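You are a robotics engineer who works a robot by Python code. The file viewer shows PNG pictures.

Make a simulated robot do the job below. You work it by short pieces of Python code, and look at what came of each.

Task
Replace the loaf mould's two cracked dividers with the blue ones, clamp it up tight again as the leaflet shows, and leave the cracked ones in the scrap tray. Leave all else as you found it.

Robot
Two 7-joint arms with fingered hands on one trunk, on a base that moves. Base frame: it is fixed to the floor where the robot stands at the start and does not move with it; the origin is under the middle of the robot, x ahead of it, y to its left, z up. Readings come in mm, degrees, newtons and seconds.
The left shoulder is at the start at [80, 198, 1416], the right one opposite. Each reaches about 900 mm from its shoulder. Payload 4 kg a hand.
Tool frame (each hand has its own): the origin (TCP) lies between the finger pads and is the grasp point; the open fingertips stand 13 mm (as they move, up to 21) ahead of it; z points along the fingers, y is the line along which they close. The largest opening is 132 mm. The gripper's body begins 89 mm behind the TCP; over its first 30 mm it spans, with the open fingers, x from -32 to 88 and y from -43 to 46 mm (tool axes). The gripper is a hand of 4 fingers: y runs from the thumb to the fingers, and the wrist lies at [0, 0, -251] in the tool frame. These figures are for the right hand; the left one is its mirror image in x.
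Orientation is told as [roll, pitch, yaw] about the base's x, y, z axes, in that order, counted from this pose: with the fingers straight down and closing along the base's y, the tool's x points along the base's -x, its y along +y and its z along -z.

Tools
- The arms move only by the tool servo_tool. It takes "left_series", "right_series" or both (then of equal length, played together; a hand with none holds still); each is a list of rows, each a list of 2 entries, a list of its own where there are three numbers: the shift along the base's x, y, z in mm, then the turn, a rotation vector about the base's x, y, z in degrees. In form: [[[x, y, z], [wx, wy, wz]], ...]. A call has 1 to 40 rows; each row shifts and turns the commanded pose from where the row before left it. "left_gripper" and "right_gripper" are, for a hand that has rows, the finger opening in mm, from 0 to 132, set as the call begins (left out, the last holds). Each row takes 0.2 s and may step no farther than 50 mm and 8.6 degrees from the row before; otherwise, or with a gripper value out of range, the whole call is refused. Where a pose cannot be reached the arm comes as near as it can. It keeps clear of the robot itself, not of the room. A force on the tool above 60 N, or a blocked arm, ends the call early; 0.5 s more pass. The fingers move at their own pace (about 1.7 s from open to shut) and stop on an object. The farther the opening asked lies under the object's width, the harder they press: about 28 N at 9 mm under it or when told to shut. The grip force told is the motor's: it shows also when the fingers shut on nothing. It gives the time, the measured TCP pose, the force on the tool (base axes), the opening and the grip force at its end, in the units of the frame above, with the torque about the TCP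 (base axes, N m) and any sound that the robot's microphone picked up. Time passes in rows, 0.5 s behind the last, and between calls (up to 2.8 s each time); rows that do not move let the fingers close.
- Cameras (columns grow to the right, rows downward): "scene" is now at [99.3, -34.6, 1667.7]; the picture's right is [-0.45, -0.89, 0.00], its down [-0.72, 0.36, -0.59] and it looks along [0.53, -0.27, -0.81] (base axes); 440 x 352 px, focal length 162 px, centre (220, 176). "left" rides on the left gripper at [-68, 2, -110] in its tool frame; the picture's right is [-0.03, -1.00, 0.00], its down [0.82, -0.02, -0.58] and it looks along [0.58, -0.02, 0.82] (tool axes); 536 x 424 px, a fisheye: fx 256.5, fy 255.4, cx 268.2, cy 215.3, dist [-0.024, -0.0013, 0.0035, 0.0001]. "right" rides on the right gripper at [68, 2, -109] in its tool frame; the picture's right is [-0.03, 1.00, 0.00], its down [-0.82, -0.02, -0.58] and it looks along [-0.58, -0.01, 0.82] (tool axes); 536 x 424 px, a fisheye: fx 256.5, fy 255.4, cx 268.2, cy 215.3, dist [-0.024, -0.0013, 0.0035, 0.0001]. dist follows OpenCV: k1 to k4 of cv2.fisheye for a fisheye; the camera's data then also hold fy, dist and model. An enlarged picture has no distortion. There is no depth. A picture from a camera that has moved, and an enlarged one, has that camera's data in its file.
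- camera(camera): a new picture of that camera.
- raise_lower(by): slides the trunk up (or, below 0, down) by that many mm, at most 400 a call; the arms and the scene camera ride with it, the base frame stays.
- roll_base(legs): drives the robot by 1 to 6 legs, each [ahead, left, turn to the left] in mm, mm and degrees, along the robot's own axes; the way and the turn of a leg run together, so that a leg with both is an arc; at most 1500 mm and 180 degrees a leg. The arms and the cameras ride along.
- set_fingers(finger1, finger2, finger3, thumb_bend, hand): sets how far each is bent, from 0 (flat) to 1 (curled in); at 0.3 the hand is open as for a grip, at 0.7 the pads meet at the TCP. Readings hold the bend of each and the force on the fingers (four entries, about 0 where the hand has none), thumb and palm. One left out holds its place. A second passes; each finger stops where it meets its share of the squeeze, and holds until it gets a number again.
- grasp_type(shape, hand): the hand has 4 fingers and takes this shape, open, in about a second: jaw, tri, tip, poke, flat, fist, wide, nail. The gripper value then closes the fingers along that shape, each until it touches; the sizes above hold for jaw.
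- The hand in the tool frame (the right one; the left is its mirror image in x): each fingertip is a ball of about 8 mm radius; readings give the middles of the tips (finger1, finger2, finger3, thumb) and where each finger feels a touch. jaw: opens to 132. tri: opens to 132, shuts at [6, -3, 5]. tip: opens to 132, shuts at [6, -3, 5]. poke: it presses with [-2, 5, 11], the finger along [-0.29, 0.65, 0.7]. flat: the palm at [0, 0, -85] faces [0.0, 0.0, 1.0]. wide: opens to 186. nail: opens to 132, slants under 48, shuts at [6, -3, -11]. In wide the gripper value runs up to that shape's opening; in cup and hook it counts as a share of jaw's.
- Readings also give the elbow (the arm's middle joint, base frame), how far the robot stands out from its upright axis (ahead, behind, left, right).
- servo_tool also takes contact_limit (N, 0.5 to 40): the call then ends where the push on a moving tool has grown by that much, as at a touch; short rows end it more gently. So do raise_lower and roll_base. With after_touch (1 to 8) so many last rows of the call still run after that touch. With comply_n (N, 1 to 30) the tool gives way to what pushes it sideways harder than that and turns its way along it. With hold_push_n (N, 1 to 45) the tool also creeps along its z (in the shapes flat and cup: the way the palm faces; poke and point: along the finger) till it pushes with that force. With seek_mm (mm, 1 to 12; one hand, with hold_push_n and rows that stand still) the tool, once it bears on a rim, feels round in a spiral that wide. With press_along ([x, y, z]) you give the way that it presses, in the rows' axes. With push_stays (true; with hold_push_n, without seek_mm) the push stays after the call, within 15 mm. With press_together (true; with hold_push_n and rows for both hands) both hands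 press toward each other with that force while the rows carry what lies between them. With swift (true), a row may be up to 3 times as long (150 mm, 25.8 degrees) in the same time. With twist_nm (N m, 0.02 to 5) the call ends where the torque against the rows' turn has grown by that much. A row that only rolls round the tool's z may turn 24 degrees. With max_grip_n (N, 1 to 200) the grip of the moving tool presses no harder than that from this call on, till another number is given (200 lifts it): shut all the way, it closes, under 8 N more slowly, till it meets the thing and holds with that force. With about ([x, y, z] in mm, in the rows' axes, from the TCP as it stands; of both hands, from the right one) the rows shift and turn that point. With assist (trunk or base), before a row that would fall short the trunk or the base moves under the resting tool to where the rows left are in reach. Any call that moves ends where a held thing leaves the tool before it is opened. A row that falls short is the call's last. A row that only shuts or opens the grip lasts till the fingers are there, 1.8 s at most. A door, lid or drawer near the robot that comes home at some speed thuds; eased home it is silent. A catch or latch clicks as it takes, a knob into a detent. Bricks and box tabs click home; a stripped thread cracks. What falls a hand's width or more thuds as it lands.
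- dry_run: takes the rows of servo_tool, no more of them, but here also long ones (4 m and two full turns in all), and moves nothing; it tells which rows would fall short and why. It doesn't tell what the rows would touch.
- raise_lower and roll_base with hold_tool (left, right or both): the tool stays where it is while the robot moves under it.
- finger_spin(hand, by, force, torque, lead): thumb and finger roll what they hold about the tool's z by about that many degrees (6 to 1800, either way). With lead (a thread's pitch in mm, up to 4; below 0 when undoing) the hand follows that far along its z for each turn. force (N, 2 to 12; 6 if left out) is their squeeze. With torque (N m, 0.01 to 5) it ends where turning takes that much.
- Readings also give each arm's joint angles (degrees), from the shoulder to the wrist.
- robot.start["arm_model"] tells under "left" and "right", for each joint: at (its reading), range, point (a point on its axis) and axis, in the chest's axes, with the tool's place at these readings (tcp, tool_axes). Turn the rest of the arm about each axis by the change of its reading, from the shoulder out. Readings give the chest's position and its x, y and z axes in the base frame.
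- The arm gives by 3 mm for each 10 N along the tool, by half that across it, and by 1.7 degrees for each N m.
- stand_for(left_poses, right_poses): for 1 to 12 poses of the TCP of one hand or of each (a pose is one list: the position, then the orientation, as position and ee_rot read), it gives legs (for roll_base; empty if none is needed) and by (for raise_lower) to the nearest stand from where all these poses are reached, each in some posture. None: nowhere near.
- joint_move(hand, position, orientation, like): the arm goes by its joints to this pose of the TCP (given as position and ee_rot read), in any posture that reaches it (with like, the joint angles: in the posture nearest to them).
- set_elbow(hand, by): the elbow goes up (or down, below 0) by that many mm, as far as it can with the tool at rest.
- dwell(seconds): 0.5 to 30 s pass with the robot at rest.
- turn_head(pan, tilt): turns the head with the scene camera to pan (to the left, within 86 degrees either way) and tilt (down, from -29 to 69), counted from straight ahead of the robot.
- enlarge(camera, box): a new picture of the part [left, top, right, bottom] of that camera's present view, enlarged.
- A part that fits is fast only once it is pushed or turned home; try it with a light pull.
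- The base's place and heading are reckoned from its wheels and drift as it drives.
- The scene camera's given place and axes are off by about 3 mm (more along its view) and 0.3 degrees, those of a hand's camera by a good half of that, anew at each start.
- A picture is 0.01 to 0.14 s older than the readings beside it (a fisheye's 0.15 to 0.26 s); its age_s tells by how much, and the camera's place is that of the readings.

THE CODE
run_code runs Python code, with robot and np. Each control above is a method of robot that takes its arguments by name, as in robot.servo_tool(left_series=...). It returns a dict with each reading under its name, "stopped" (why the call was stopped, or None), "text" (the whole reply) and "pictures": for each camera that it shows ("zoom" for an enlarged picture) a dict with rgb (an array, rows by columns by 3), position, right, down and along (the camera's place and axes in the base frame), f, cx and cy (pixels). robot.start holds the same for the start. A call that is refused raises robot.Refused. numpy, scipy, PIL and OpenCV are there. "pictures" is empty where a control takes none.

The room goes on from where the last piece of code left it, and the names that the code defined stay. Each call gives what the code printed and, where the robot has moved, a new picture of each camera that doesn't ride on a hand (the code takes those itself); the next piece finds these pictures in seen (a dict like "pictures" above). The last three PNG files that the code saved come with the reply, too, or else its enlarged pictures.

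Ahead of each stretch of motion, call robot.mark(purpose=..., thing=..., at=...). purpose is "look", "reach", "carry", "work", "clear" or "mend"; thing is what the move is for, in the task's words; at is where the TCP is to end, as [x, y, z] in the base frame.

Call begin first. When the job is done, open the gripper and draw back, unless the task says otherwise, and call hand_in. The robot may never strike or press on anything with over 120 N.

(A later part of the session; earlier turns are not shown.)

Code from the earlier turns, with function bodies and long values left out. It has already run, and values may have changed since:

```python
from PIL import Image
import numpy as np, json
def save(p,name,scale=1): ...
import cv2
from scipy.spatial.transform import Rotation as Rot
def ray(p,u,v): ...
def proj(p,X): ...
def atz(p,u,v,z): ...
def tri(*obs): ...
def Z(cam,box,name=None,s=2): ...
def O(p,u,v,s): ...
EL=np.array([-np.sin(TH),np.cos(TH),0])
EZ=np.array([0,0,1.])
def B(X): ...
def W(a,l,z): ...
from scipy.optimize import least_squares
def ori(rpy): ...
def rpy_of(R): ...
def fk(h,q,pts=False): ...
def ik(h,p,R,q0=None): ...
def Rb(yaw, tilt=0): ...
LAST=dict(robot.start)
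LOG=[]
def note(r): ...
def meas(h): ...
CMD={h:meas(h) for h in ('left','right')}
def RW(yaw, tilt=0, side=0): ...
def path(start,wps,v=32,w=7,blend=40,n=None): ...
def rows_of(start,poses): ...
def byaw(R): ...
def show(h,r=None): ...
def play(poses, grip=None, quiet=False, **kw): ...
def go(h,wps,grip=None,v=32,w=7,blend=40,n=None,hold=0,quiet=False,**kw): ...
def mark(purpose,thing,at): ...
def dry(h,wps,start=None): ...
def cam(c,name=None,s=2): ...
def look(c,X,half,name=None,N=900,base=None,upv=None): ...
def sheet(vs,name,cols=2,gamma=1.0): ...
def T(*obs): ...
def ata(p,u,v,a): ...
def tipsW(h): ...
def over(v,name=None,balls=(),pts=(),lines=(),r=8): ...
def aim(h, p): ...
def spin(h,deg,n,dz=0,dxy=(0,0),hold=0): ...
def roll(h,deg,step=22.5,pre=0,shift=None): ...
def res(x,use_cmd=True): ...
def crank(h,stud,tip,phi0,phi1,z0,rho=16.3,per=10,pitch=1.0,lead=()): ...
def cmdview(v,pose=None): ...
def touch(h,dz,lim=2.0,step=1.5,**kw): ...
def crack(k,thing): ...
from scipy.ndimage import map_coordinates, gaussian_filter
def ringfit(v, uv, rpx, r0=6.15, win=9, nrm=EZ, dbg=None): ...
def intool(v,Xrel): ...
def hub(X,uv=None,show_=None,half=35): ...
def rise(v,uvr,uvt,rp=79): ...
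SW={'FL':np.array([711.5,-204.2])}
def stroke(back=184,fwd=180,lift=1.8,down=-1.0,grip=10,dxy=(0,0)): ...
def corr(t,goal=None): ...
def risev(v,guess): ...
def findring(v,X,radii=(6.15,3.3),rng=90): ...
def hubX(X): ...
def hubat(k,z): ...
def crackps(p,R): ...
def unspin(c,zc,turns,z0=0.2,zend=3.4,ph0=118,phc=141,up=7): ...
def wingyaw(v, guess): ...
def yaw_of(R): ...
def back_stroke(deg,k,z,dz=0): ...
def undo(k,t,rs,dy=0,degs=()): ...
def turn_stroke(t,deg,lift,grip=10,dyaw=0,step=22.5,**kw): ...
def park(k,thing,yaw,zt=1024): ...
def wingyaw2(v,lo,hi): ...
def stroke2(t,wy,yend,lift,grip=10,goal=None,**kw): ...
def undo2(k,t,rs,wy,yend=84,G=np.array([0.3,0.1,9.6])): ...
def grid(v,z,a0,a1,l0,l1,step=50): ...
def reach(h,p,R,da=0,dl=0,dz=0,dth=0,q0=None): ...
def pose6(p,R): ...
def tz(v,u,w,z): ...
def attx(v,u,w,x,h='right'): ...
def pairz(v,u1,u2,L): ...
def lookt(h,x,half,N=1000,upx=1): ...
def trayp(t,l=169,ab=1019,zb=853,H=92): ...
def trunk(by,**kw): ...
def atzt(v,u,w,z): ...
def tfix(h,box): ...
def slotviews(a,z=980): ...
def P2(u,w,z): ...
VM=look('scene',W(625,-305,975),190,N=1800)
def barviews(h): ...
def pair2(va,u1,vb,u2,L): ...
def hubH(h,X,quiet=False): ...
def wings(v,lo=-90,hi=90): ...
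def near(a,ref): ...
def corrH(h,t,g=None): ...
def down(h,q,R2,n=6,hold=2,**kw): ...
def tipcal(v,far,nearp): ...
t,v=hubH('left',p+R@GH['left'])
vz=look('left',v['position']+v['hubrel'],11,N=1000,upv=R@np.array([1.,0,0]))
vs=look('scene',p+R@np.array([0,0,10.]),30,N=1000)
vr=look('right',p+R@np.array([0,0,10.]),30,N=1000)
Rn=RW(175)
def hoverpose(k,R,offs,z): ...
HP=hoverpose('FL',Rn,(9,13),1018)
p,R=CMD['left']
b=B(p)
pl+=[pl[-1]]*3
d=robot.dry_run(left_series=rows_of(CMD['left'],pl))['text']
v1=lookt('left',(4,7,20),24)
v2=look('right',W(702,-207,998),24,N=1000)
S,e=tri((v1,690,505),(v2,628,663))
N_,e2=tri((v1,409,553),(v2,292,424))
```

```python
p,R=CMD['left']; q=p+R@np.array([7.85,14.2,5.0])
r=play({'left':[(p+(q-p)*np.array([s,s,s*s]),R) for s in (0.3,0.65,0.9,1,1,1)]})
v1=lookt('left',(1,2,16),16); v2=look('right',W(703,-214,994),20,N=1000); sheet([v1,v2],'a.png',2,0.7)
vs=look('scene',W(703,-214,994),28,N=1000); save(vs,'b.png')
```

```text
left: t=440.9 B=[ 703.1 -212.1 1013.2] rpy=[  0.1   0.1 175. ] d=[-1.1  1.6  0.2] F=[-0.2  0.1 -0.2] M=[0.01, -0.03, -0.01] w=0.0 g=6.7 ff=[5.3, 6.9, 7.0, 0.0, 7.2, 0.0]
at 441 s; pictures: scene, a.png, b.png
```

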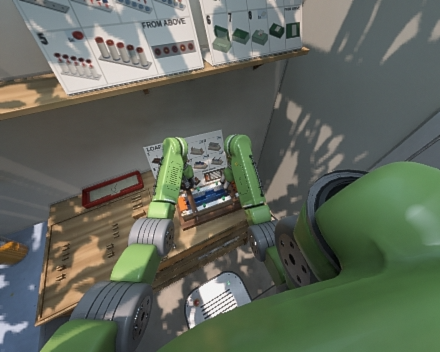

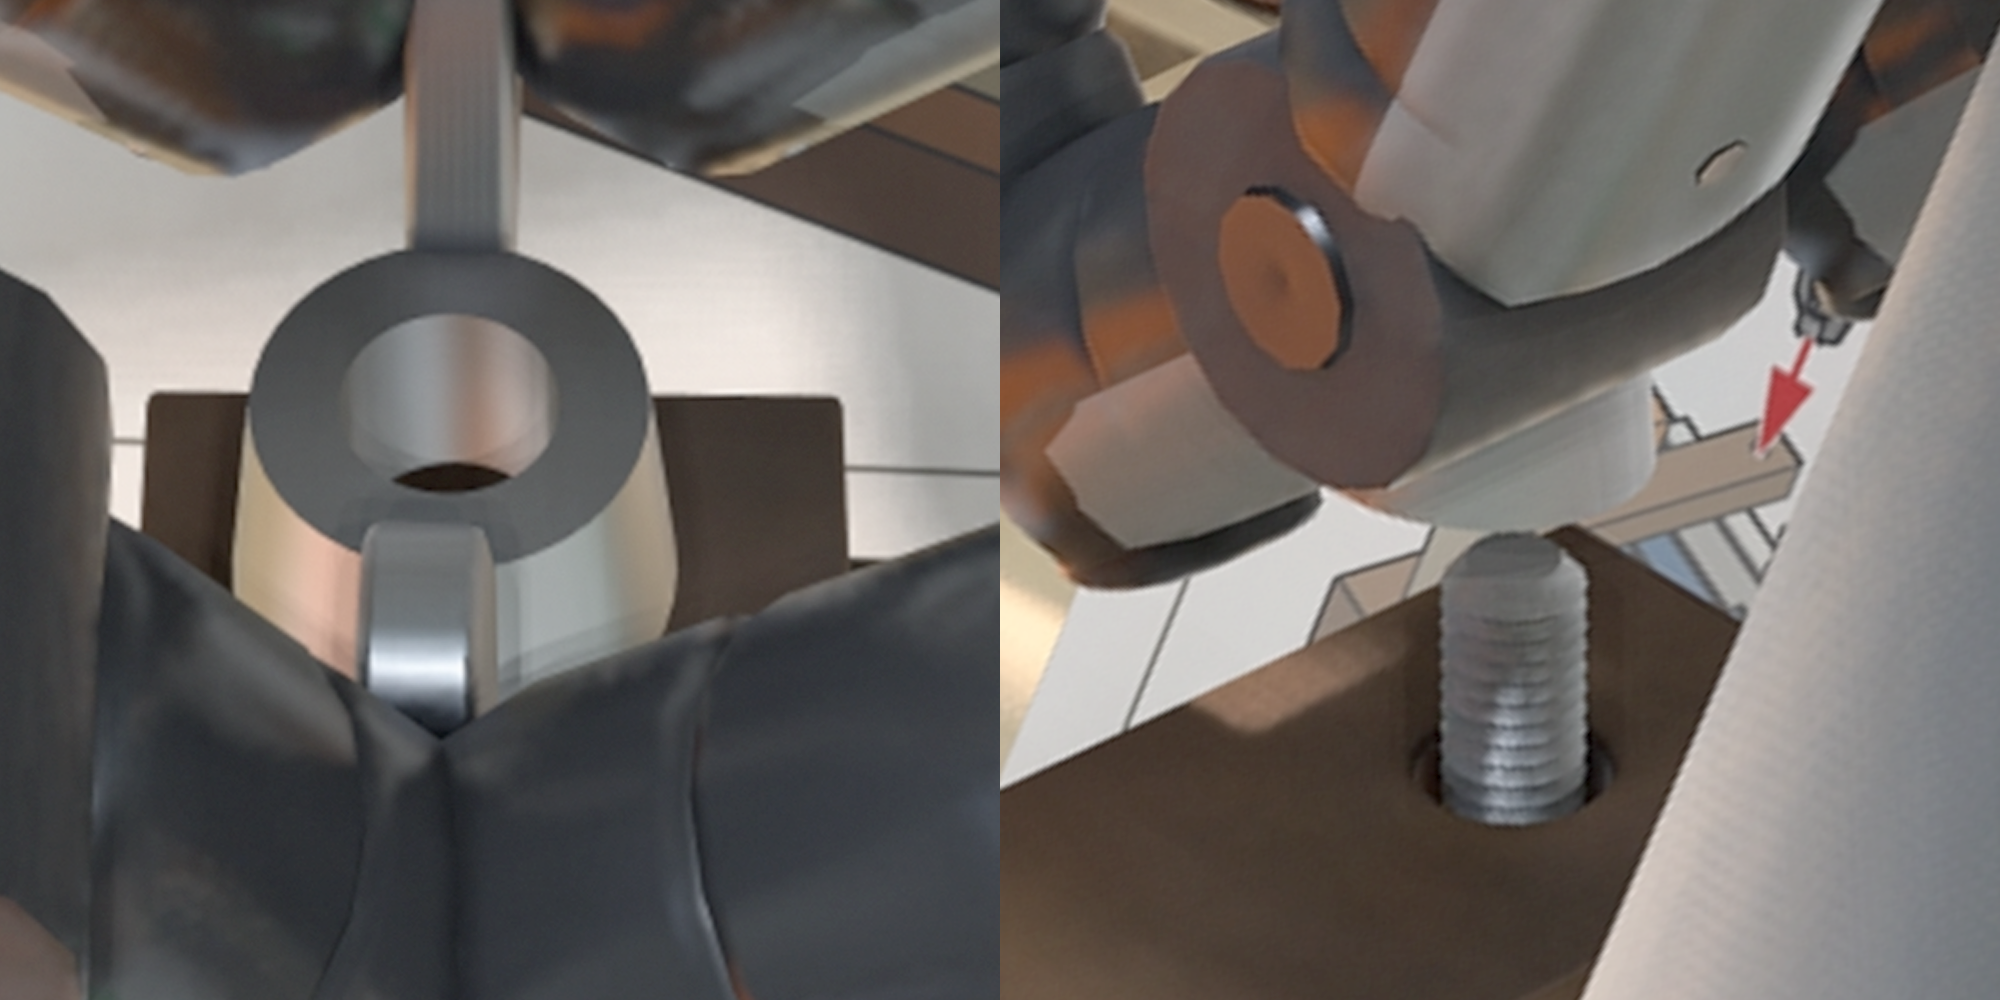

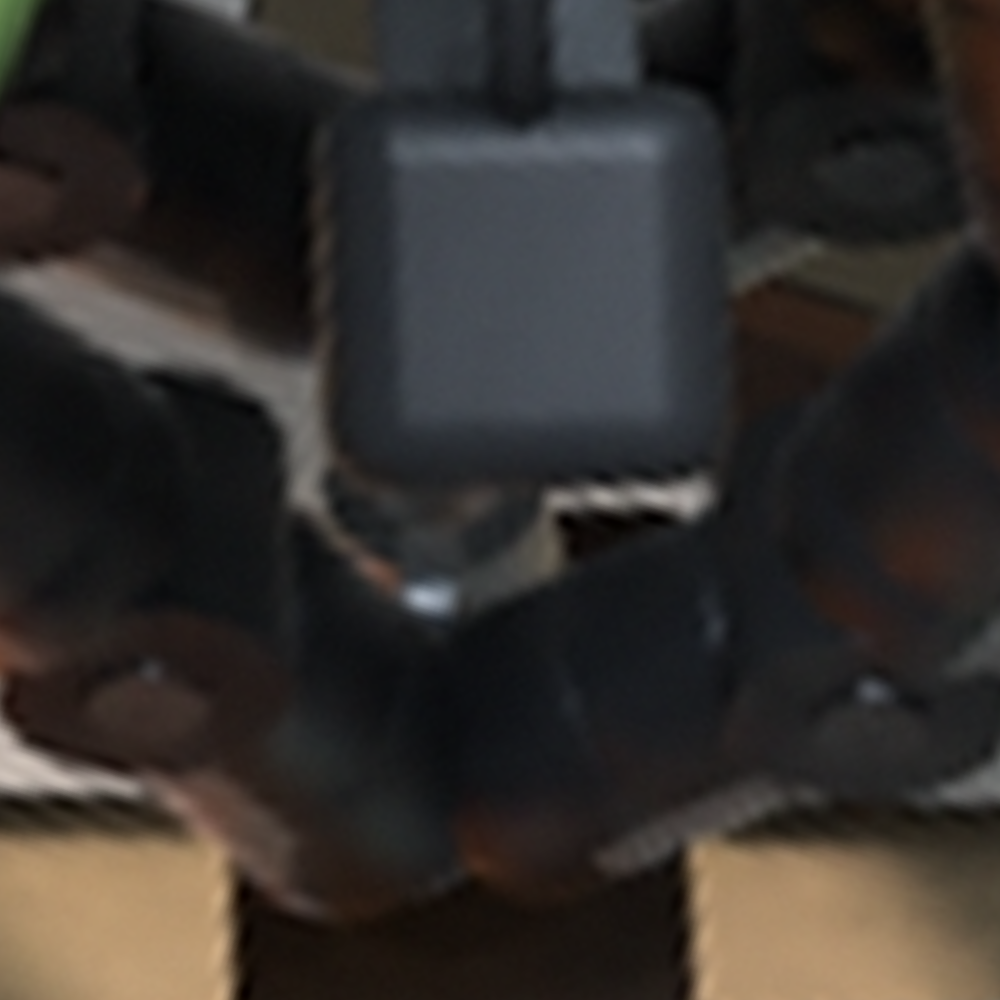

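```python
p,R=CMD['left']; q=p+R@np.array([1.1,1.2,0])
ps=[(q-EZ*d,R) for d in (0,1,2.5,4,5.5,7,8.5,10,11.5,13,14.5)]
r=play({'left':ps},contact_limit=2.0)
p,R=meas('left'); t,v=hubH('left',p+R@np.array([1.3,1.8,9.6])); v2=look('right',W(703,-214,988),20,N=900); sheet([v['ov'],v2],'a.png',2,0.7)
```

```text
left: t=443.5 B=[ 703.9 -214.  1003.7] rpy=[  0.1   0.  175. ] d=[0. 0. 0.] F=[-1.6  0.8 -1.3] M=[0.04, 0.02, -0.03] w=0.0 g=8.5 ff=[0.0, 7.2, 7.3, 0.0, 0.1, 0.1] STOP:stopped in row 10 (left hand): the force on the tool changed by as much as was asked; the commanded pose now lies on the row's line, as far along as the tool got
hub in tool [1.7 1.1 9. ] inl 50 world [ 705.7 -214.7  993.4]
at 443 s; pictures: scene, a.png
```

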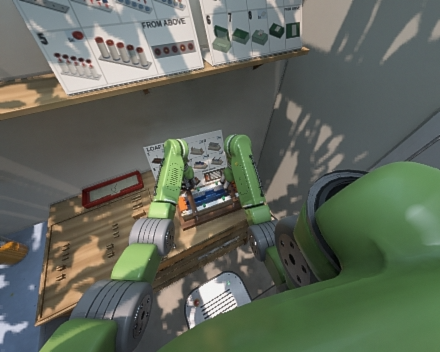

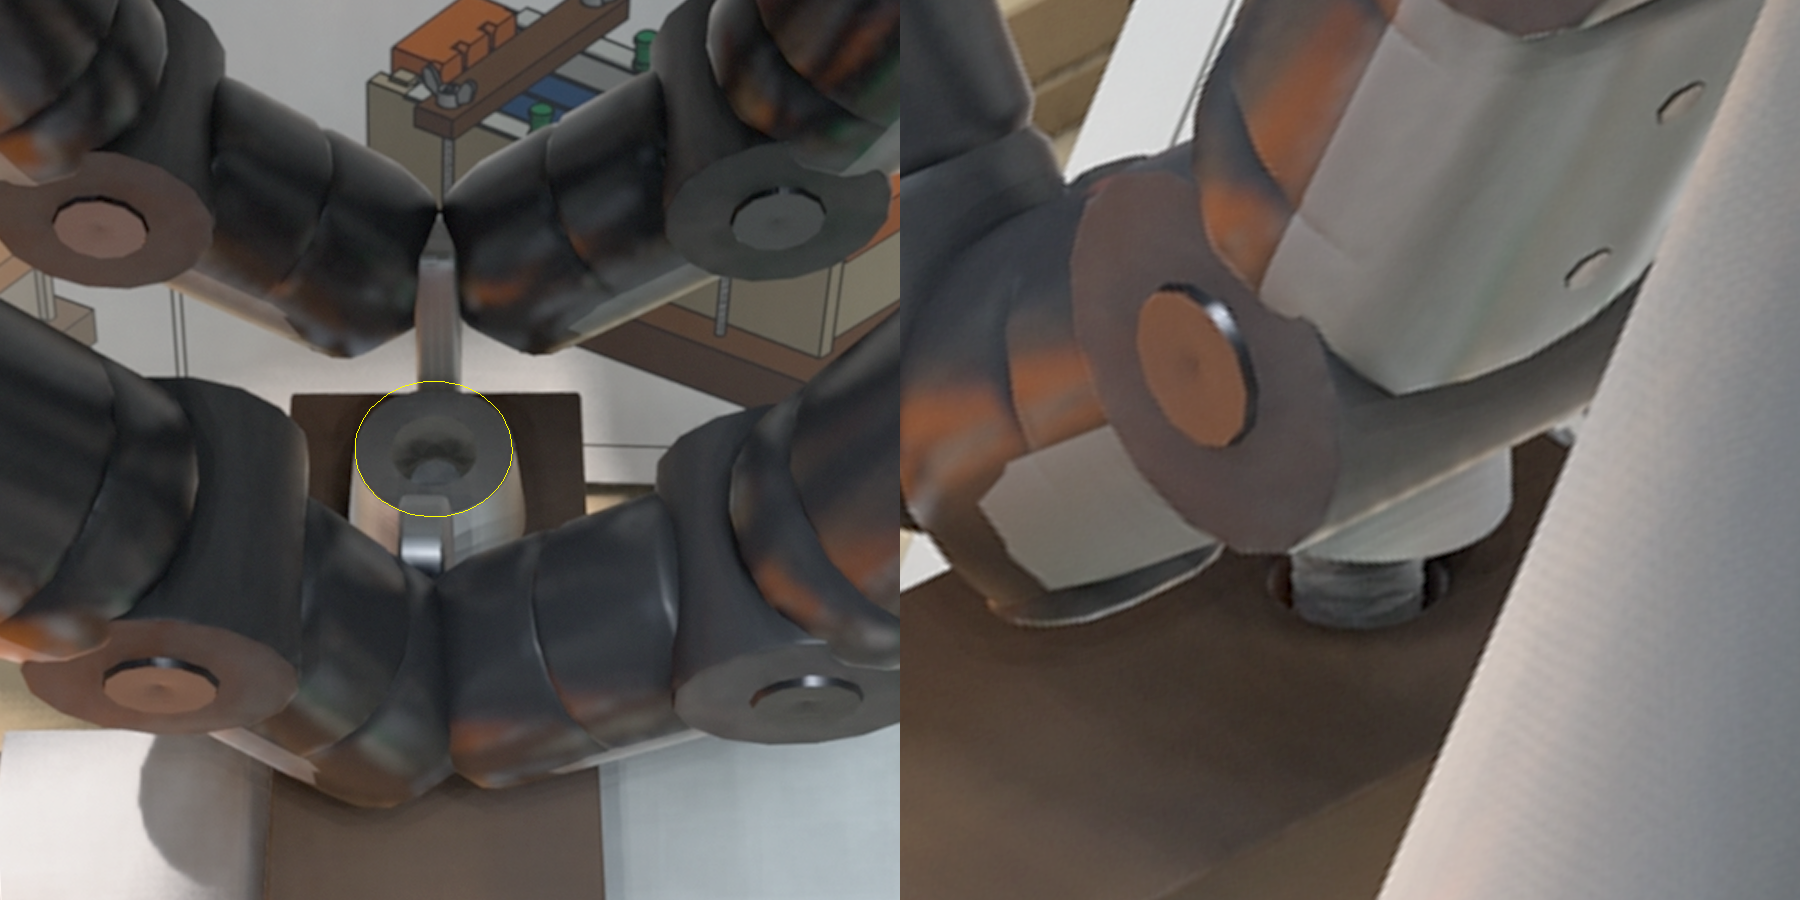

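```python
mark('work','wing nut (far left)',CMD['left'][0])
r=play({'left':[CMD['left']]*3},{'left':30})
SW['FL']=np.array([704.0,-214.3])
t,v=hubH('left',W(*SW['FL'],993)); print(risev(v,3.5),wings(v)); v2=look('right',W(703,-214,988),20,N=900); sheet([v['ov'],v2],'a.png',2,0.7)
```

```text
left: t=444.8 B=[ 703.6 -214.8 1006.2] rpy=[  0.1   0.1 175. ] d=[-0.3 -0.9  2.5] F=[ 0.5 -0.7  0. ] M=[-0.0, 0.03, -0.01] w=30.0 g=0.1 ff=[0.0, 0.0, 0.0, 0.1, 0.0, 0.1]
hub in tool [-6.3 -0.8 -4.7] inl 14 world [ 697.9 -213.1 1009.3]
Traceback (most recent call last):
  File "code178", line 4, in <module>
    t,v=hubH('left',W(*SW['FL'],993)); print(risev(v,3.5),wings(v)); v2=look('right',W(703,-214,988),20,N=900); sheet([v['ov'],v2],'a.png',2,0.7)
                                             ~~~~~^^^^^^^
  File "code70", line 26, in risev
    return round(best[0]+1.4,2),best[2]
                 ~~~~^^^
TypeError: 'NoneType' object is not subscriptable
at 445 s; pictures: scene, 979_zoom.png
```

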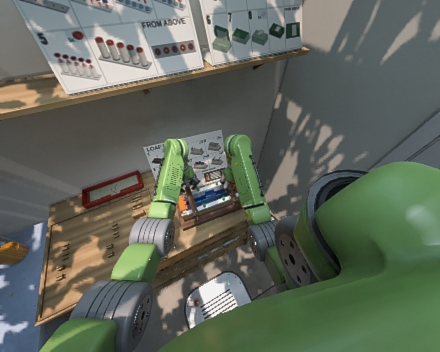

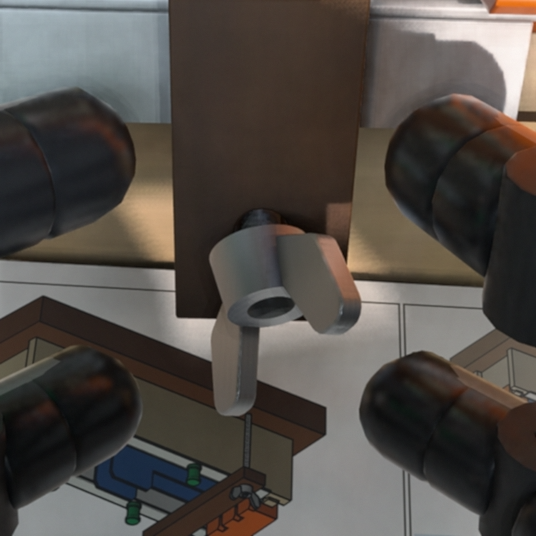

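```python
X=W(706,-215,992)
v1=look('left',X,22,N=1000,upv=EZ); v2=look('right',X,22,N=1000); sheet([v1,v2],'a.png',2,0.7)
vs=look('scene',X,28,N=1000); save(vs,'b.png')
print(LOG[-1]['text'][:1200])
```

```text
clock: 444.8
left_position: [559.6, -477.6, 1006.2]
left_ee_rot: [0.1, 0.1, 151.5]
left_ft_force: [0.2, -0.8, 0.0]
left_mean force: [-0.1, 0.15, 0.0]
left_moment: [0.01, 0.03, -0.01]
left_width: 30.0
left_grasp_force: 0.1
left_shape: jaw
left_bend: [0.61, 0.61, 0.61, 0.6]
left_finger forces: [0.0, 0.0, 0.0, 0.1, 0.0, 0.1]
left_fingertips: [[-18.2, 21.9, 6.0], [18.2, 22.4, 4.8], [18.2, -23.0, 4.8], [-18.8, -22.7, 4.5]]
left_joint angles: [-30.2, 35.4, 19.4, 47.7, 134.4, 128.0, 69.8]
left_elbow: [377.9, -226.5, 1228.9]
right_position: [370.7, -599.8, 1046.2]
right_ee_rot: [0.1, 0.1, -28.4]
right_ft_force: [-0.3, 0.5, 0.2]
right_mean force: [-0.1, -0.12, 0.2]
right_moment: [-0.01, -0.03, 0.03]
right_width: 30.8
right_grasp_force: 0.0
right_shape: wide
right_bend: [0.6, 0.61, 0.61, 0.61]
right_finger forces: [0.0, 0.1, 0.0, 0.0, 0.0, 0.0]
right_fingertips: [[17.2, 23.7, 5.7], [-17.7, 23.6, 5.1], [-18.0, -23.7, 5.1], [18.0, -23.9, 6.2]]
right_joint angles: [11.8, -27.5, 79.0, 62.5, 117.8, 150.5, 20.5]
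right_elbow: [131.8, -426.9, 1207.5]
left joints allow a turn about the tool's z of: [250.0, -100.0]
trunk travel left (down, up): [-843.0, -3.0]
robot x, y, heading: [75.5, -171.3, -24.2]
at 445 s; pictures: a.png, b.png
```

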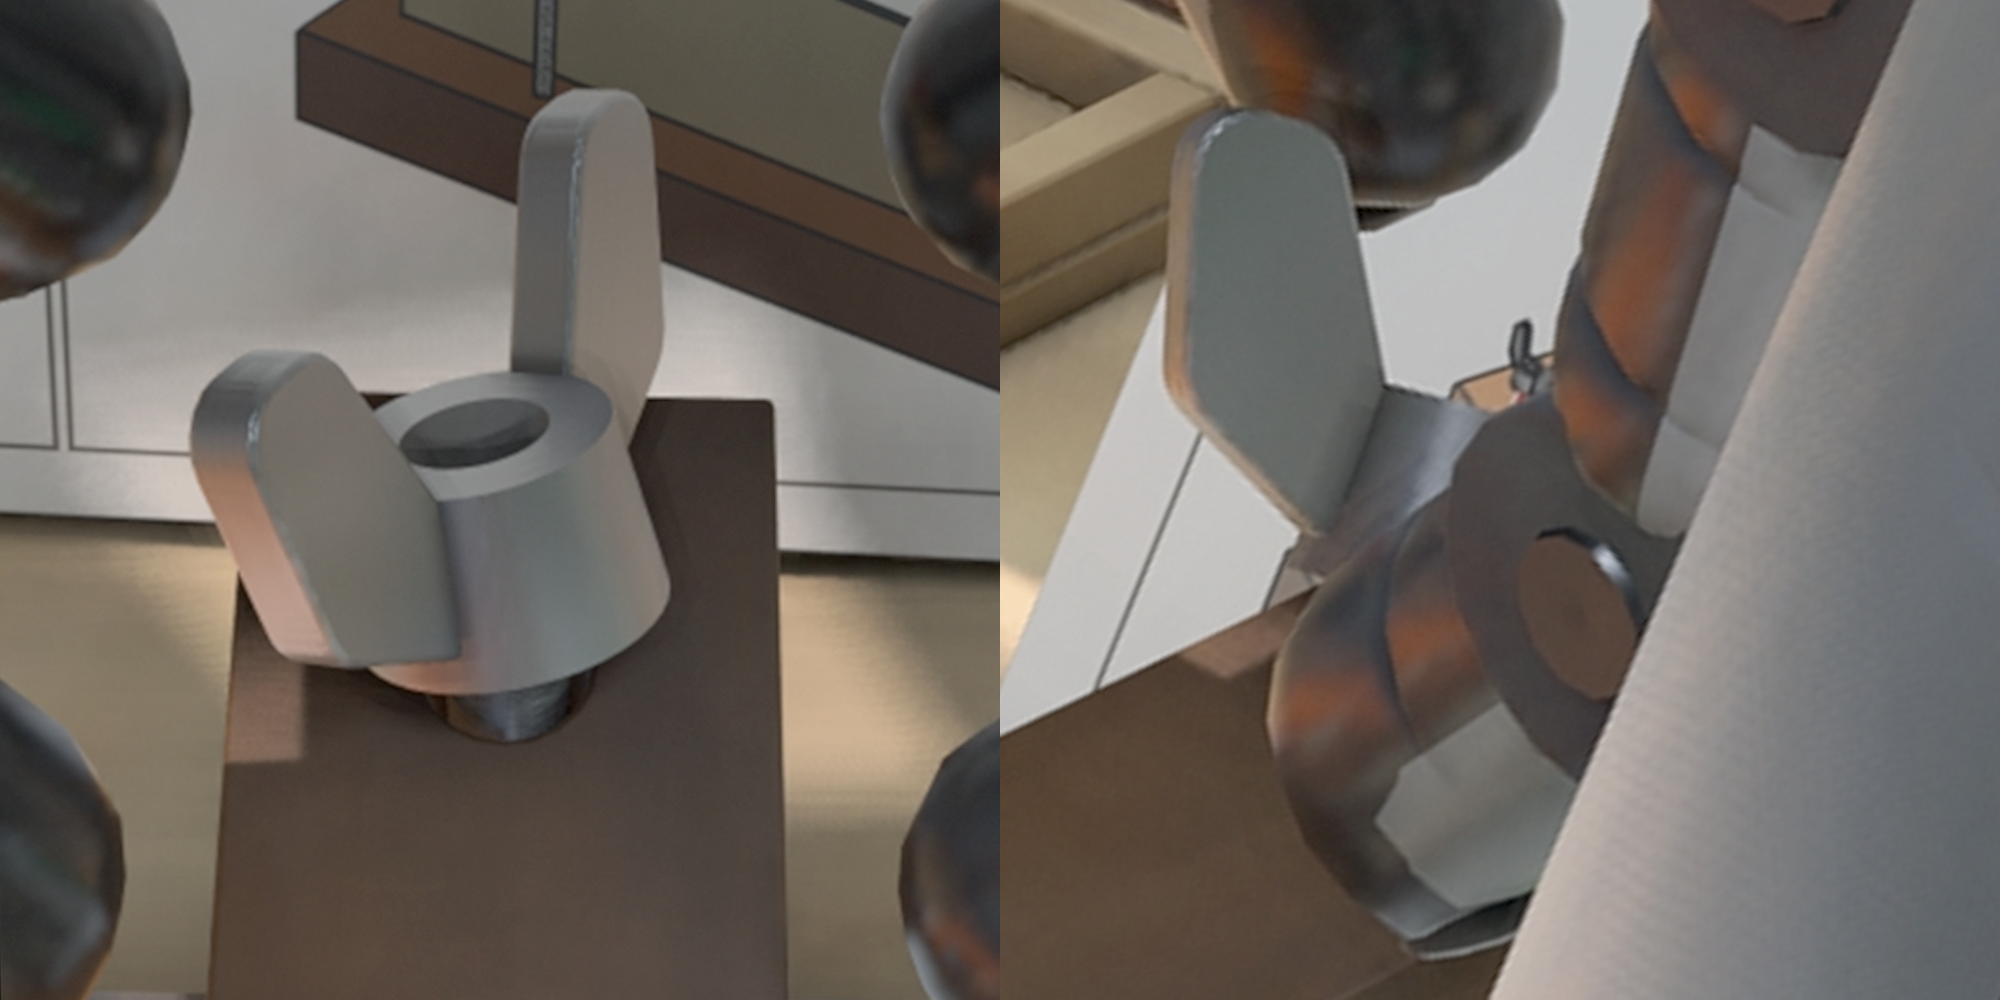

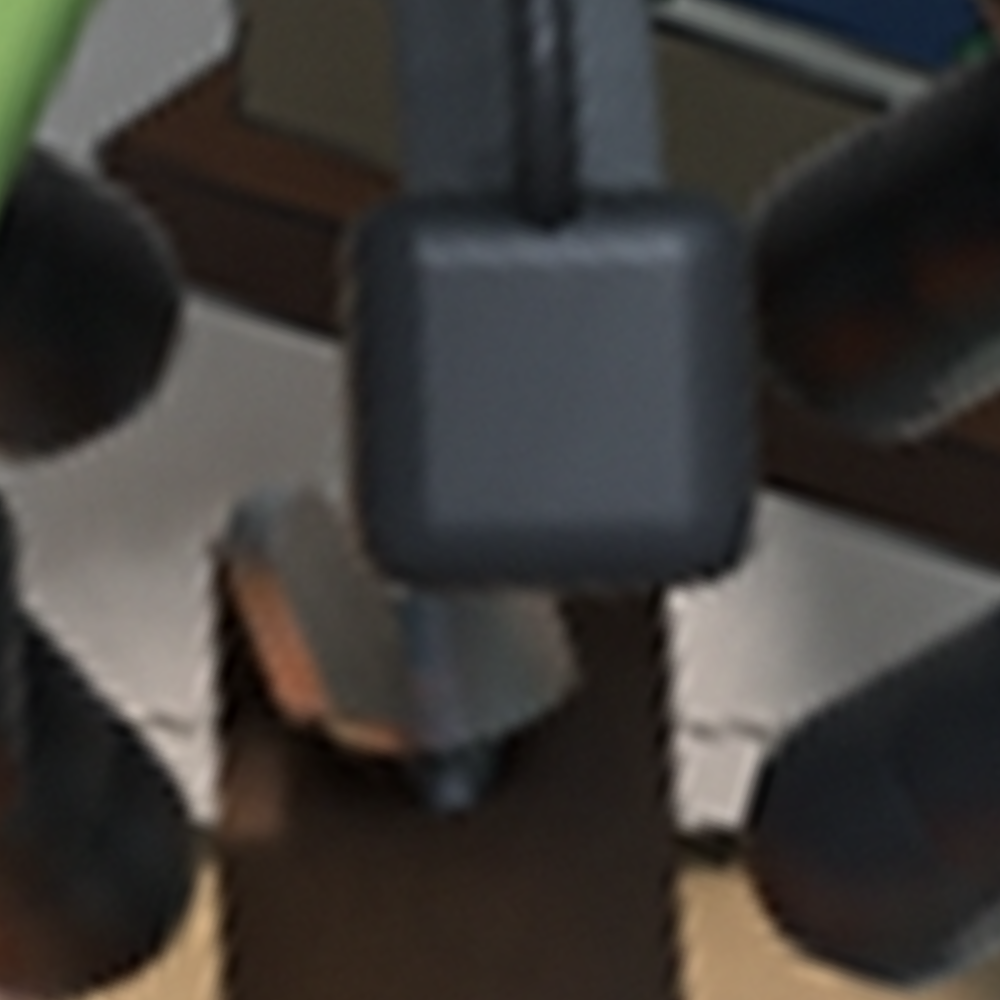

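```python
for nm,a,b in [('wing top outer',(255,425),(212,128)),('hubtop near',(440,503),(387,387)),('wing root bottom',(458,655),(322,535)),('wing outer low',(335,662),(197,415))]:
    X,e=tri((v1,*a),(v2,*b)); print(nm,B(X),e)
# ellipse fit of top ring + bottom ring
top=[(611,412),(600,392),(560,376),(510,373),(460,379),(410,393),(385,404),(450,503),(500,495),(550,475),(590,447)]
bore=[(548,420),(530,402),(490,399),(440,410),(405,432),(410,458),(450,468),(500,461),(535,442)]
bot=[(669,590),(655,622),(620,652),(570,677),(520,690),(470,694),(420,688),(385,676)]
o=v1['position']
def res(x):
    c=o+x[:3]; n=np.array([x[3],x[4],1.]); n/=np.linalg.norm(n); out=[]
    for pts,rad,h in ((top,6.15,0),(bore,3.3,0),(bot,x[5],-x[6])):
        cc=c+h*n
        for u,w in pts:
            d=ray(v1,u,w)[1]; P=o+d*((cc-o)@n)/(d@n); out.append(np.linalg.norm(P-cc)-rad)
    out+=[(x[5]-7.3)*0.5,(x[6]-8.7)*0.3]
    return np.array(out)
n0=W(0.6,0.2,1); s=least_squares(res,np.r_[ray(v1,474,433)[1]*140,n0[0],n0[1],7.3,8.7]); x=s.x; n=np.array([x[3],x[4],1.]); n/=np.linalg.norm(n)
print('rms',np.sqrt((s.fun**2).mean()),'top',B(o+x[:3]),'axis',B(n),np.degrees(np.arccos(n[2])),x[5:],'bottom',B(o+x[:3]-x[6]*n))
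print('bar hole',B(atz(v1,508,692,980)))
print('tool',intool(v1,x[:3]))
```

```text
wing top outer [ 699.1 -205.1 1010. ] [0.4, 0.4]
hubtop near [ 702.1 -212.2  998.5] [0.2, 0.2]
wing root bottom [ 697.6 -212.6  993.2] [0.3, 0.3]
wing outer low [ 695.1 -207.5  998.2] [0.2, 0.2]
rms 0.11179555692975464 top [ 709.8 -214.1  991.4] axis [0.5 0.1 0.8] 33.72869752836129 [7.3 9.1] bottom [ 704.9 -215.4  983.8]
bar hole [ 702.5 -215.2  980. ]
tool [ 5.6 -0.8 13.2]
at 445 s; pictures: none, as the robot has not moved
```

```python
im=gaussian_filter(np.asarray(v1['rgb']).astype(float),(1.5,1.5,0))
def edgepts(c,n,rad,a0,a1,w,wn=7):
    e1=w-n*(w@n); e1/=np.linalg.norm(e1); e2=np.cross(n,e1); E=[]
    for a in np.radians(np.arange(a0,a1,4)):
        P=c+rad*(np.cos(a)*e1+np.sin(a)*e2); p=proj(v1,P); p2=proj(v1,c+rad*(np.cos(a+.02)*e1+np.sin(a+.02)*e2)); tg=(p2-p)/np.linalg.norm(p2-p); u=np.array([tg[1],-tg[0]])
        s=np.arange(-wn,wn+.01,.25); q=p[None]+s[:,None]*u[None]
        val=np.stack([map_coordinates(im[...,k],[q[:,1],q[:,0]],order=1) for k in range(3)],1); g=np.linalg.norm(np.gradient(val,axis=0),axis=1); i=g.argmax()
        if 0<i<len(s)-1 and g[i]>0.5: E.append(tuple(q[i]))
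    return E
w0=W(-0.76,0.53,0.38)
for it in range(2):
    n=np.array([x[3],x[4],1.]); n/=np.linalg.norm(n); c=o+x[:3]
    top=edgepts(c,n,6.15,25,160,w0)+edgepts(c,n,6.15,205,265,w0); bore=edgepts(c,n,3.3,30,300,w0); bot=edgepts(c-x[6]*n,n,x[5],0,115,w0)
    s=least_squares(res,x,loss='cauchy',f_scale=0.05); x=s.x
n=np.array([x[3],x[4],1.]); n/=np.linalg.norm(n); c=o+x[:3]
print(len(top),len(bore),len(bot),np.median(np.abs(s.fun)),'top',B(c),np.round(B(n*100))/100,np.degrees(np.arccos(n[2])),x[5:],'bottom',B(c-x[6]*n))
imv=v1['rgb'].copy()
for E,col in ((top,(255,0,0)),(bore,(0,255,0)),(bot,(0,0,255))):
    for u,w in E: cv2.circle(imv,(int(u),int(w)),2,col,-1)
Image.fromarray(imv).save('a.png')
# wing plane from the root line of the near wing's right face and of the far wing's right face
def onplane(u,w,P,m): d=ray(v1,u,w)[1]; return o+d*((P-o)@m)/(d@m)
A=onplane(440,503,c,n); Bf=onplane(566,374,c,n); wd=(A-Bf)/np.linalg.norm(A-Bf); m=np.cross(n,wd)
print('wing dir',B(wd*100)/100,np.linalg.norm(A-Bf),'normal',B(m*100)/100,'face offset',(A-c)@m,(Bf-c)@m)
for nm,u,w in [('top outer',255,425),('top inner',325,357),('outer low',335,662),('root low',458,655),('far top inner',582,140),('far top outer',645,110),('far outer low',663,330)]:
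    P=onplane(u,w,A,m)-c; print(nm,round(P@wd,1),round(P@n,1))
```

```text
47 68 29 0.023393403177211836 top [ 708.  -214.   994.5] [0.6 0.1 0.8] 34.92422983613568 [7.2 9. ] bottom [ 703.1 -215.4  987.1]
wing dir [-0.8  0.5  0.4] 12.077417600626664 normal [-0.4 -0.9  0.4] face offset 1.669491872954839 1.669491872954838
top outer 17.3 9.4
top inner 11.9 9.6
outer low 16.0 -1.9
root low 7.4 -6.7
far top inner -11.2 9.0
far top outer -17.5 7.9
far outer low -15.4 -2.4
at 445 s; pictures: a.png
```

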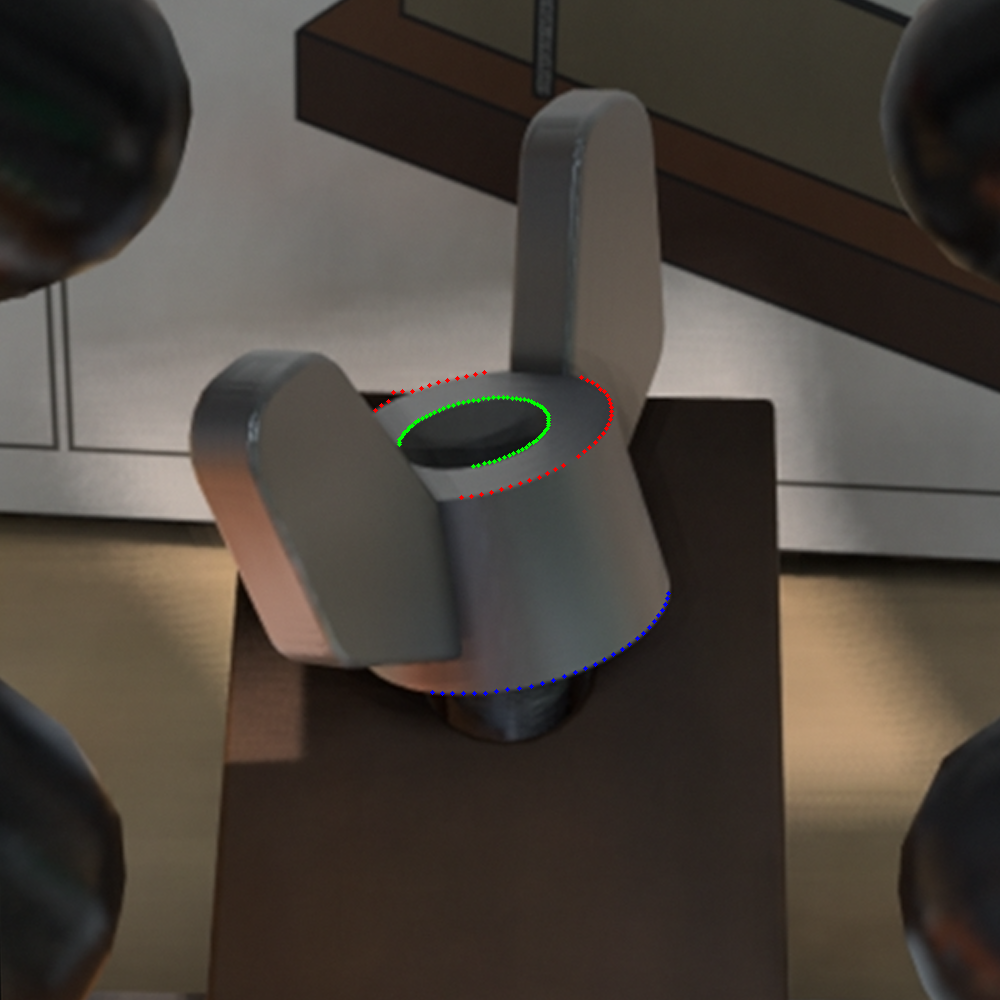

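```python
CAL={'left':np.array([-1.0,1.35,-0.6]),'right':np.array([0.3,0.1,0.0])}
def tocmd(h,v,X): return CMD[h][0]+CMD[h][1]@(intool(v,X-v['position'])-CAL[h])
Rrel=CMD['left'][1]@v1['tool'][1].T
cC=tocmd('left',v1,c); nC=Rrel@n; wC=Rrel@wd; piv=cC-7.5*nC; pin=cC+13.3*wC+4.0*nC
print(B(cC),B(piv),B(pin))
Rup=Rot.from_rotvec(np.cross(nC,EZ)/np.linalg.norm(np.cross(nC,EZ))*np.arccos(nC[2]))
def gpose(back):
    zt=-(np.cos(np.radians(back))*nC+np.sin(np.radians(back))*wC); xt=-wC-zt*(zt@-wC); xt/=np.linalg.norm(xt); R=np.array([xt,np.cross(zt,xt),zt]).T
    return pin-R@np.array([-18,0,5.]),R
for back in (0,8,14,20,26):
    pg,Rg=gpose(back); pe=piv+Rup.apply(pg-piv); Re=Rup.as_matrix()@Rg
    tips=[np.round(B(pg+Rg@np.array(x))).tolist() for x in [(18,18,15),(18,-18,15),(-18,18,15),(-18,-18,15),(18,-40,-3),(32,-46,-89),(32,0,-119),(0,0,-251)]]
    print(back,np.round(B(pg)),np.round(byaw(Rg)),np.round(byaw(Re)),dry('left',[(pg,Rg),(pe,Re)])[:120],tips)
# the leaflet's plane from the scene picture
print([B(atz(VM,*uv,z)) for uv,z in [((1380,568),850),((0,835),850)]])
```

```text
[ 708.9 -212.2  992.9] [ 704.8 -213.4  986.8] [ 701.1 -204.9 1001.8]
0 [ 717. -213.  998.] [ 26. -25. 146.] [  0.   0. 152.] left hand would fall short: row 1, 2 (row 1: the arm is stretched; short by 8.0 mm and 21.0 degrees; another posture of  [[716.0, -240.0, 986.0], [729.0, -209.0, 971.0], [689.0, -222.0, 1001.0], [702.0, -191.0, 987.0], [747.0, -188.0, 978.0], [807.0, -177.0, 1040.0], [808.0, -211.0, 1082.0], [856.0, -175.0, 1204.0]]
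8 [ 718. -212. 1001.] [ 24. -17. 150.] [  0.   8. 152.] left hand would fall short: row 1, 2 (row 1: the arm is stretched; short by 7.0 mm and 11.0 degrees; another posture of  [[720.0, -240.0, 989.0], [733.0, -209.0, 975.0], [690.0, -222.0, 1000.0], [703.0, -192.0, 986.0], [748.0, -186.0, 982.0], [800.0, -169.0, 1050.0], [797.0, -202.0, 1095.0], [829.0, -157.0, 1219.0]]
14 [ 718. -212. 1003.] [ 24. -12. 152.] [ -0.  14. 152.] left hand would fall short: row 1 (row 1: joint 5 at its end (1 is at the shoulder); short by 3.0 mm and 3.0 degrees; an [[722.0, -239.0, 992.0], [735.0, -209.0, 978.0], [691.0, -223.0, 1000.0], [704.0, -192.0, 986.0], [749.0, -185.0, 986.0], [794.0, -163.0, 1058.0], [788.0, -194.0, 1102.0], [807.0, -144.0, 1227.0]]
20 [ 719. -211. 1004.] [ 23.  -6. 155.] [  0.  20. 152.] every row is in reach [[725.0, -239.0, 996.0], [737.0, -208.0, 982.0], [692.0, -223.0, 1000.0], [705.0, -193.0, 986.0], [750.0, -184.0, 989.0], [787.0, -157.0, 1064.0], [779.0, -187.0, 1109.0], [784.0, -132.0, 1233.0]]
26 [ 719. -210. 1006.] [ 23.  -1. 157.] [ -0.  26. 152.] every row is in reach [[726.0, -238.0, 999.0], [739.0, -207.0, 985.0], [693.0, -224.0, 1000.0], [706.0, -193.0, 986.0], [750.0, -182.0, 993.0], [779.0, -152.0, 1069.0], [768.0, -180.0, 1115.0], [760.0, -121.0, 1237.0]]
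[array([ 743. , -483.7,  850. ]), array([ 790.6, -126.4,  850. ])]
at 445 s; pictures: scene
```

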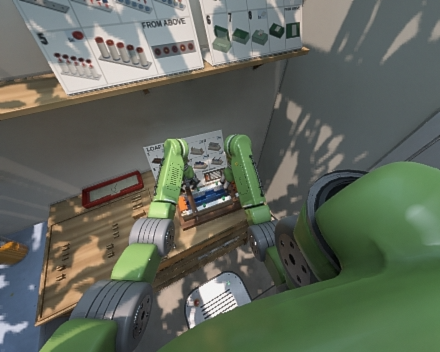

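```python
pg,Rg=gpose(20)
mC=np.cross(nC,wC)
NP=np.array([cC+s*r_*wC+z*nC+d*mC for s in(-1,1) for r_,z in [(17.3,9),(12,9.6),(16.5,3),(16,-2),(9,4.5),(11,-4.5)] for d in(-1.7,1.7)]+[cC+rad*(np.cos(a)*wC+np.sin(a)*mC)+z*nC for rad,z in((6.15,0),(7.2,-9)) for a in np.arange(0,6.3,.5)])
ps=path(CMD['left'],[(pg,Rg)],v=6,w=5)
for p_,R_ in [CMD['left']]+ps:
    Bs=[p_+R_@np.array([x_,sy*(23+15*k),5-15*k]) for x_ in(-18,18) for sy in(-1,1) for k in(0,.5,1)]
    print(round(min(np.linalg.norm(NP-b_,axis=1).min() for b_ in Bs)-8,1),round(min((p_+R_@np.array([x_,sy*25,15]))[2] for x_ in(-18,18) for sy in(-1,1)),1),end=' | ')
mark('mend','wing nut (far left)',pg)
r=play({'left':ps+[ps[-1]]*3})
v3=lookt('left',(-6,1,8),26); v4=look('right',W(706,-215,994),26,N=1000); sheet([v3,v4],'a.png',2,0.7)
```

```text
7.9 988.7 | 7.6 988.0 | 7.3 986.7 | 7.4 985.1 | 7.9 983.6 | 8.8 982.2 | 10.2 980.9 | 11.8 979.8 | 12.9 979.1 | 12.8 978.8 | left: t=447.3 B=[ 720.1 -209.5 1008.6] rpy=[ 23.1  -6.4 155.4] d=[1.5 1.4 4.3] F=[-0.3  1.4 -0.1] M=[0.0, 0.02, -0.01] w=30.0 g=0.1 ff=[0.0, 0.1, 0.0, 0.1, 0.0, 0.1]
at 447 s; pictures: scene, a.png
```

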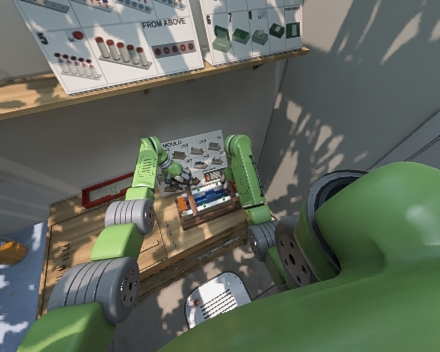

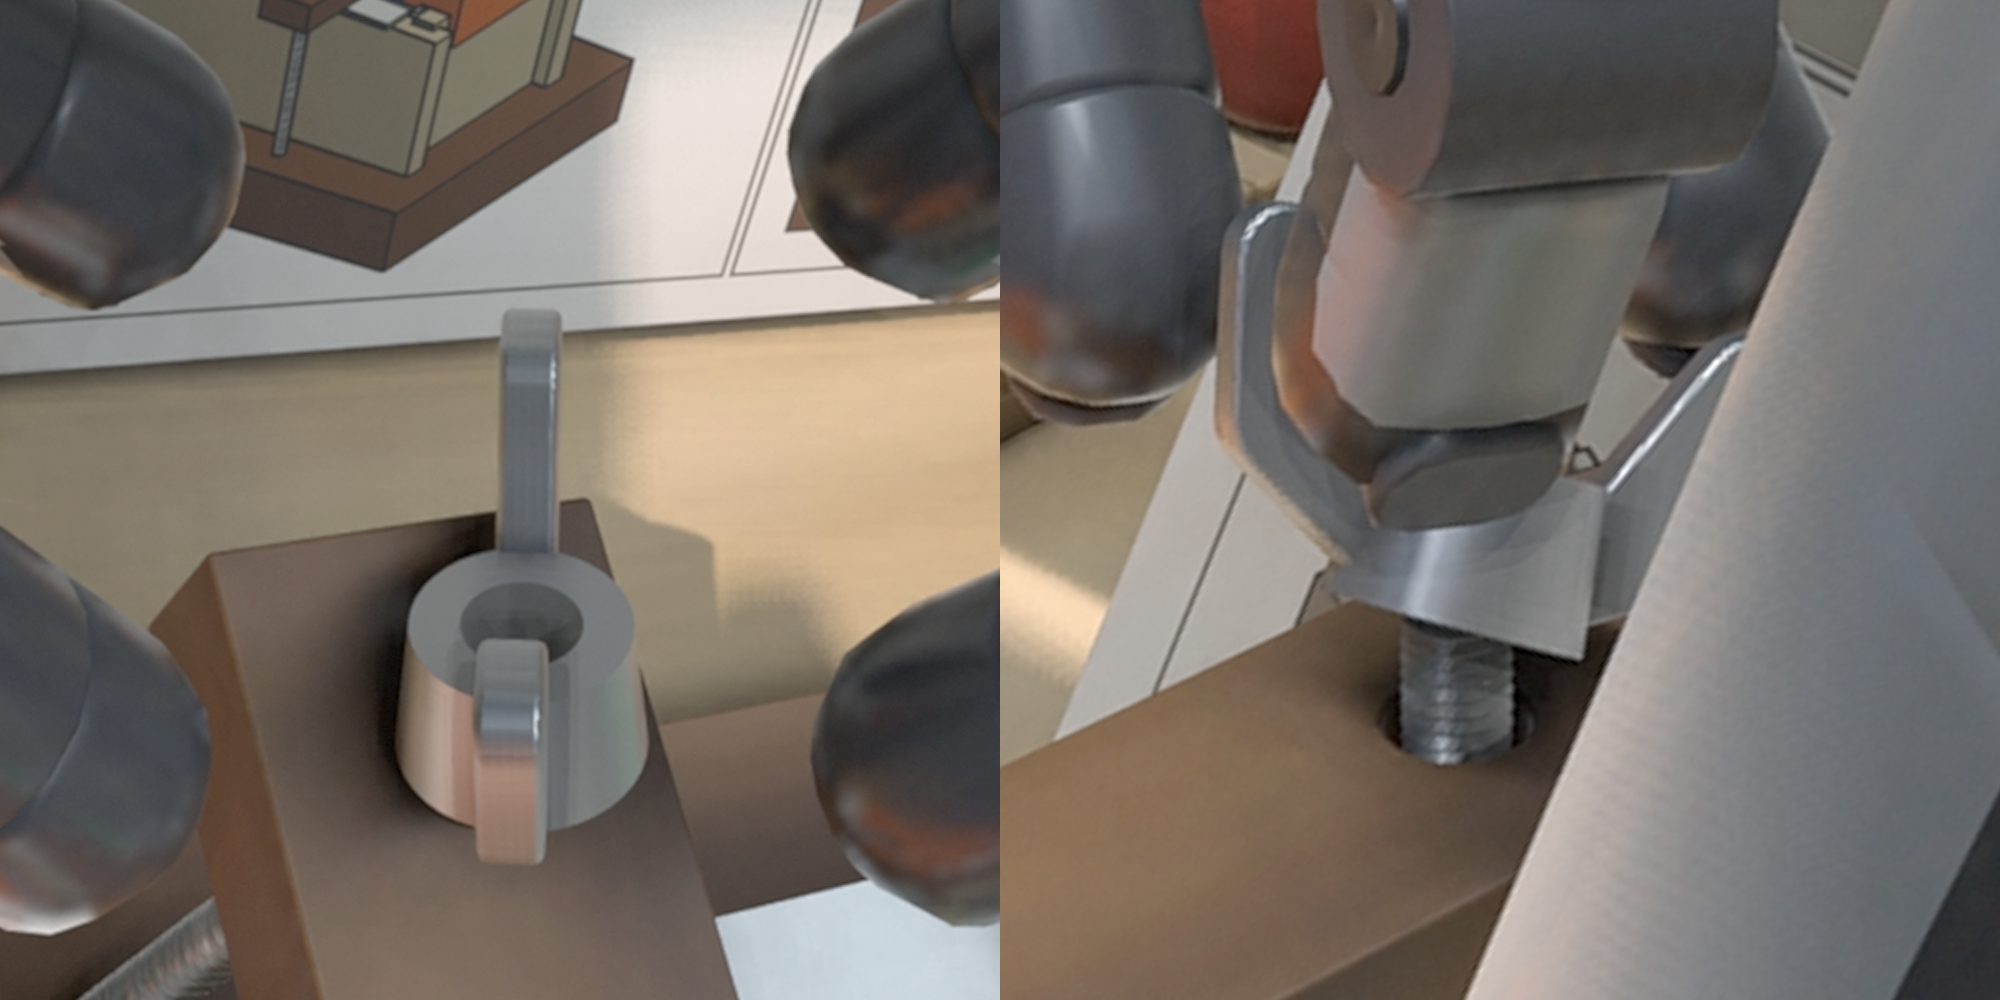

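```python
Y,ninl=ringfit(v3,(521,622),114,win=6,nrm=n); tc=intool(v3,Y); Rt=v3['tool'][1]
nt=Rt.T@n; wt=Rt.T@wd; pint=tc+13.3*wt+4*nt-CAL['left']; print(tc,ninl,nt,wt,'pinch in tool',pint)
vs=look('scene',W(706,-215,994),40,N=1000); save(vs,'a.png')
```

```text
[-7.7  1.9 13. ] 87 [ 0.3  0.  -0.9] [-0.9 -0.  -0.3] pinch in tool [-17.8   0.4   5.3]
at 447 s; pictures: a.png
```

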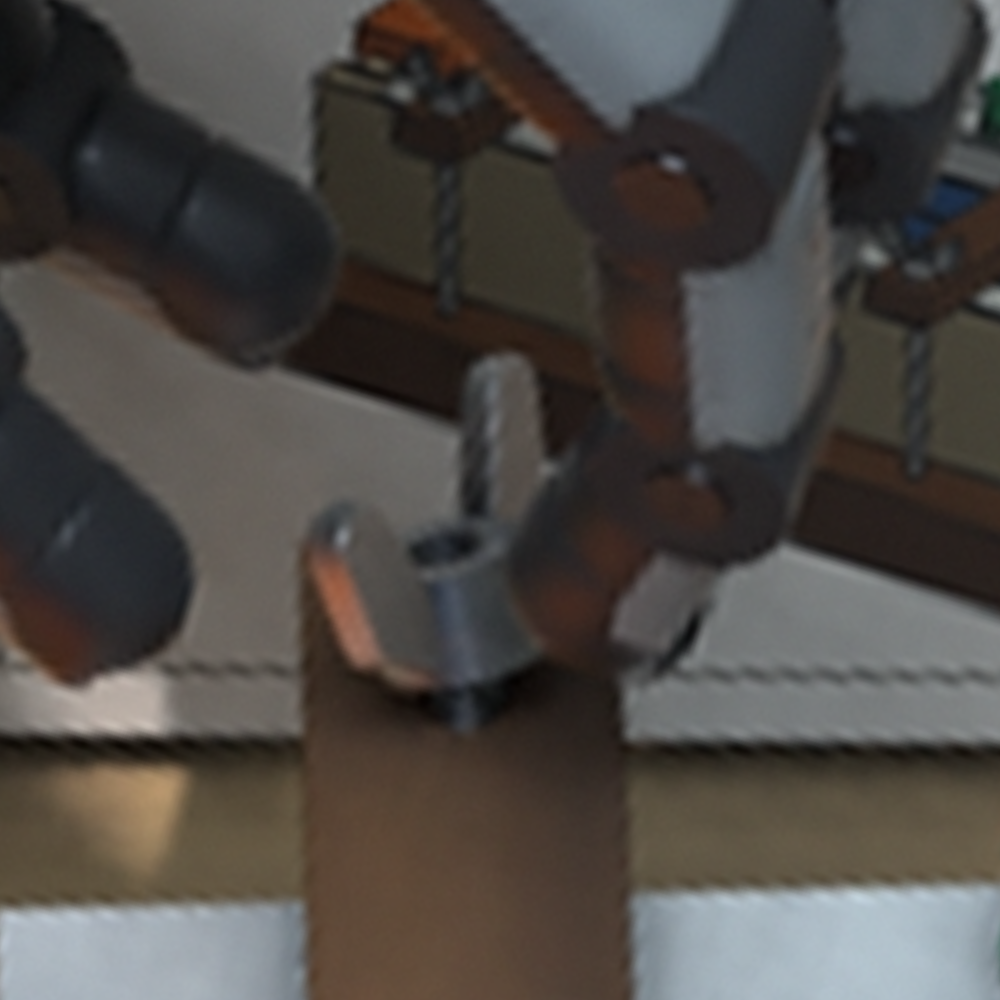

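```python
p,R=CMD['left']; q=p+R@np.array([0,0.3,0.2])
r=play({'left':[(q,R)]*8},{'left':0},max_grip_n=7); print(LAST.get('left_touch'))
v3=lookt('left',(-6,1,8),26); v4=look('right',W(706,-215,994),26,N=1000); sheet([v3,v4],'a.png',2,0.7)
```

```text
left: t=450.5 B=[ 718.4 -210.8 1006.4] rpy=[ 23.1  -6.4 155.4] d=[0.  0.5 2.2] F=[-0.2 -0.5 -1.6] M=[0.04, -0.0, -0.06] w=0.0 g=6.7 ff=[6.6, 0.0, 0.0, 0.1, 6.6, 0.0]
[[-18.6, 2.1, 4.5], None, None, [-20.1, -0.9, 5.1]]
at 451 s; pictures: scene, a.png
```

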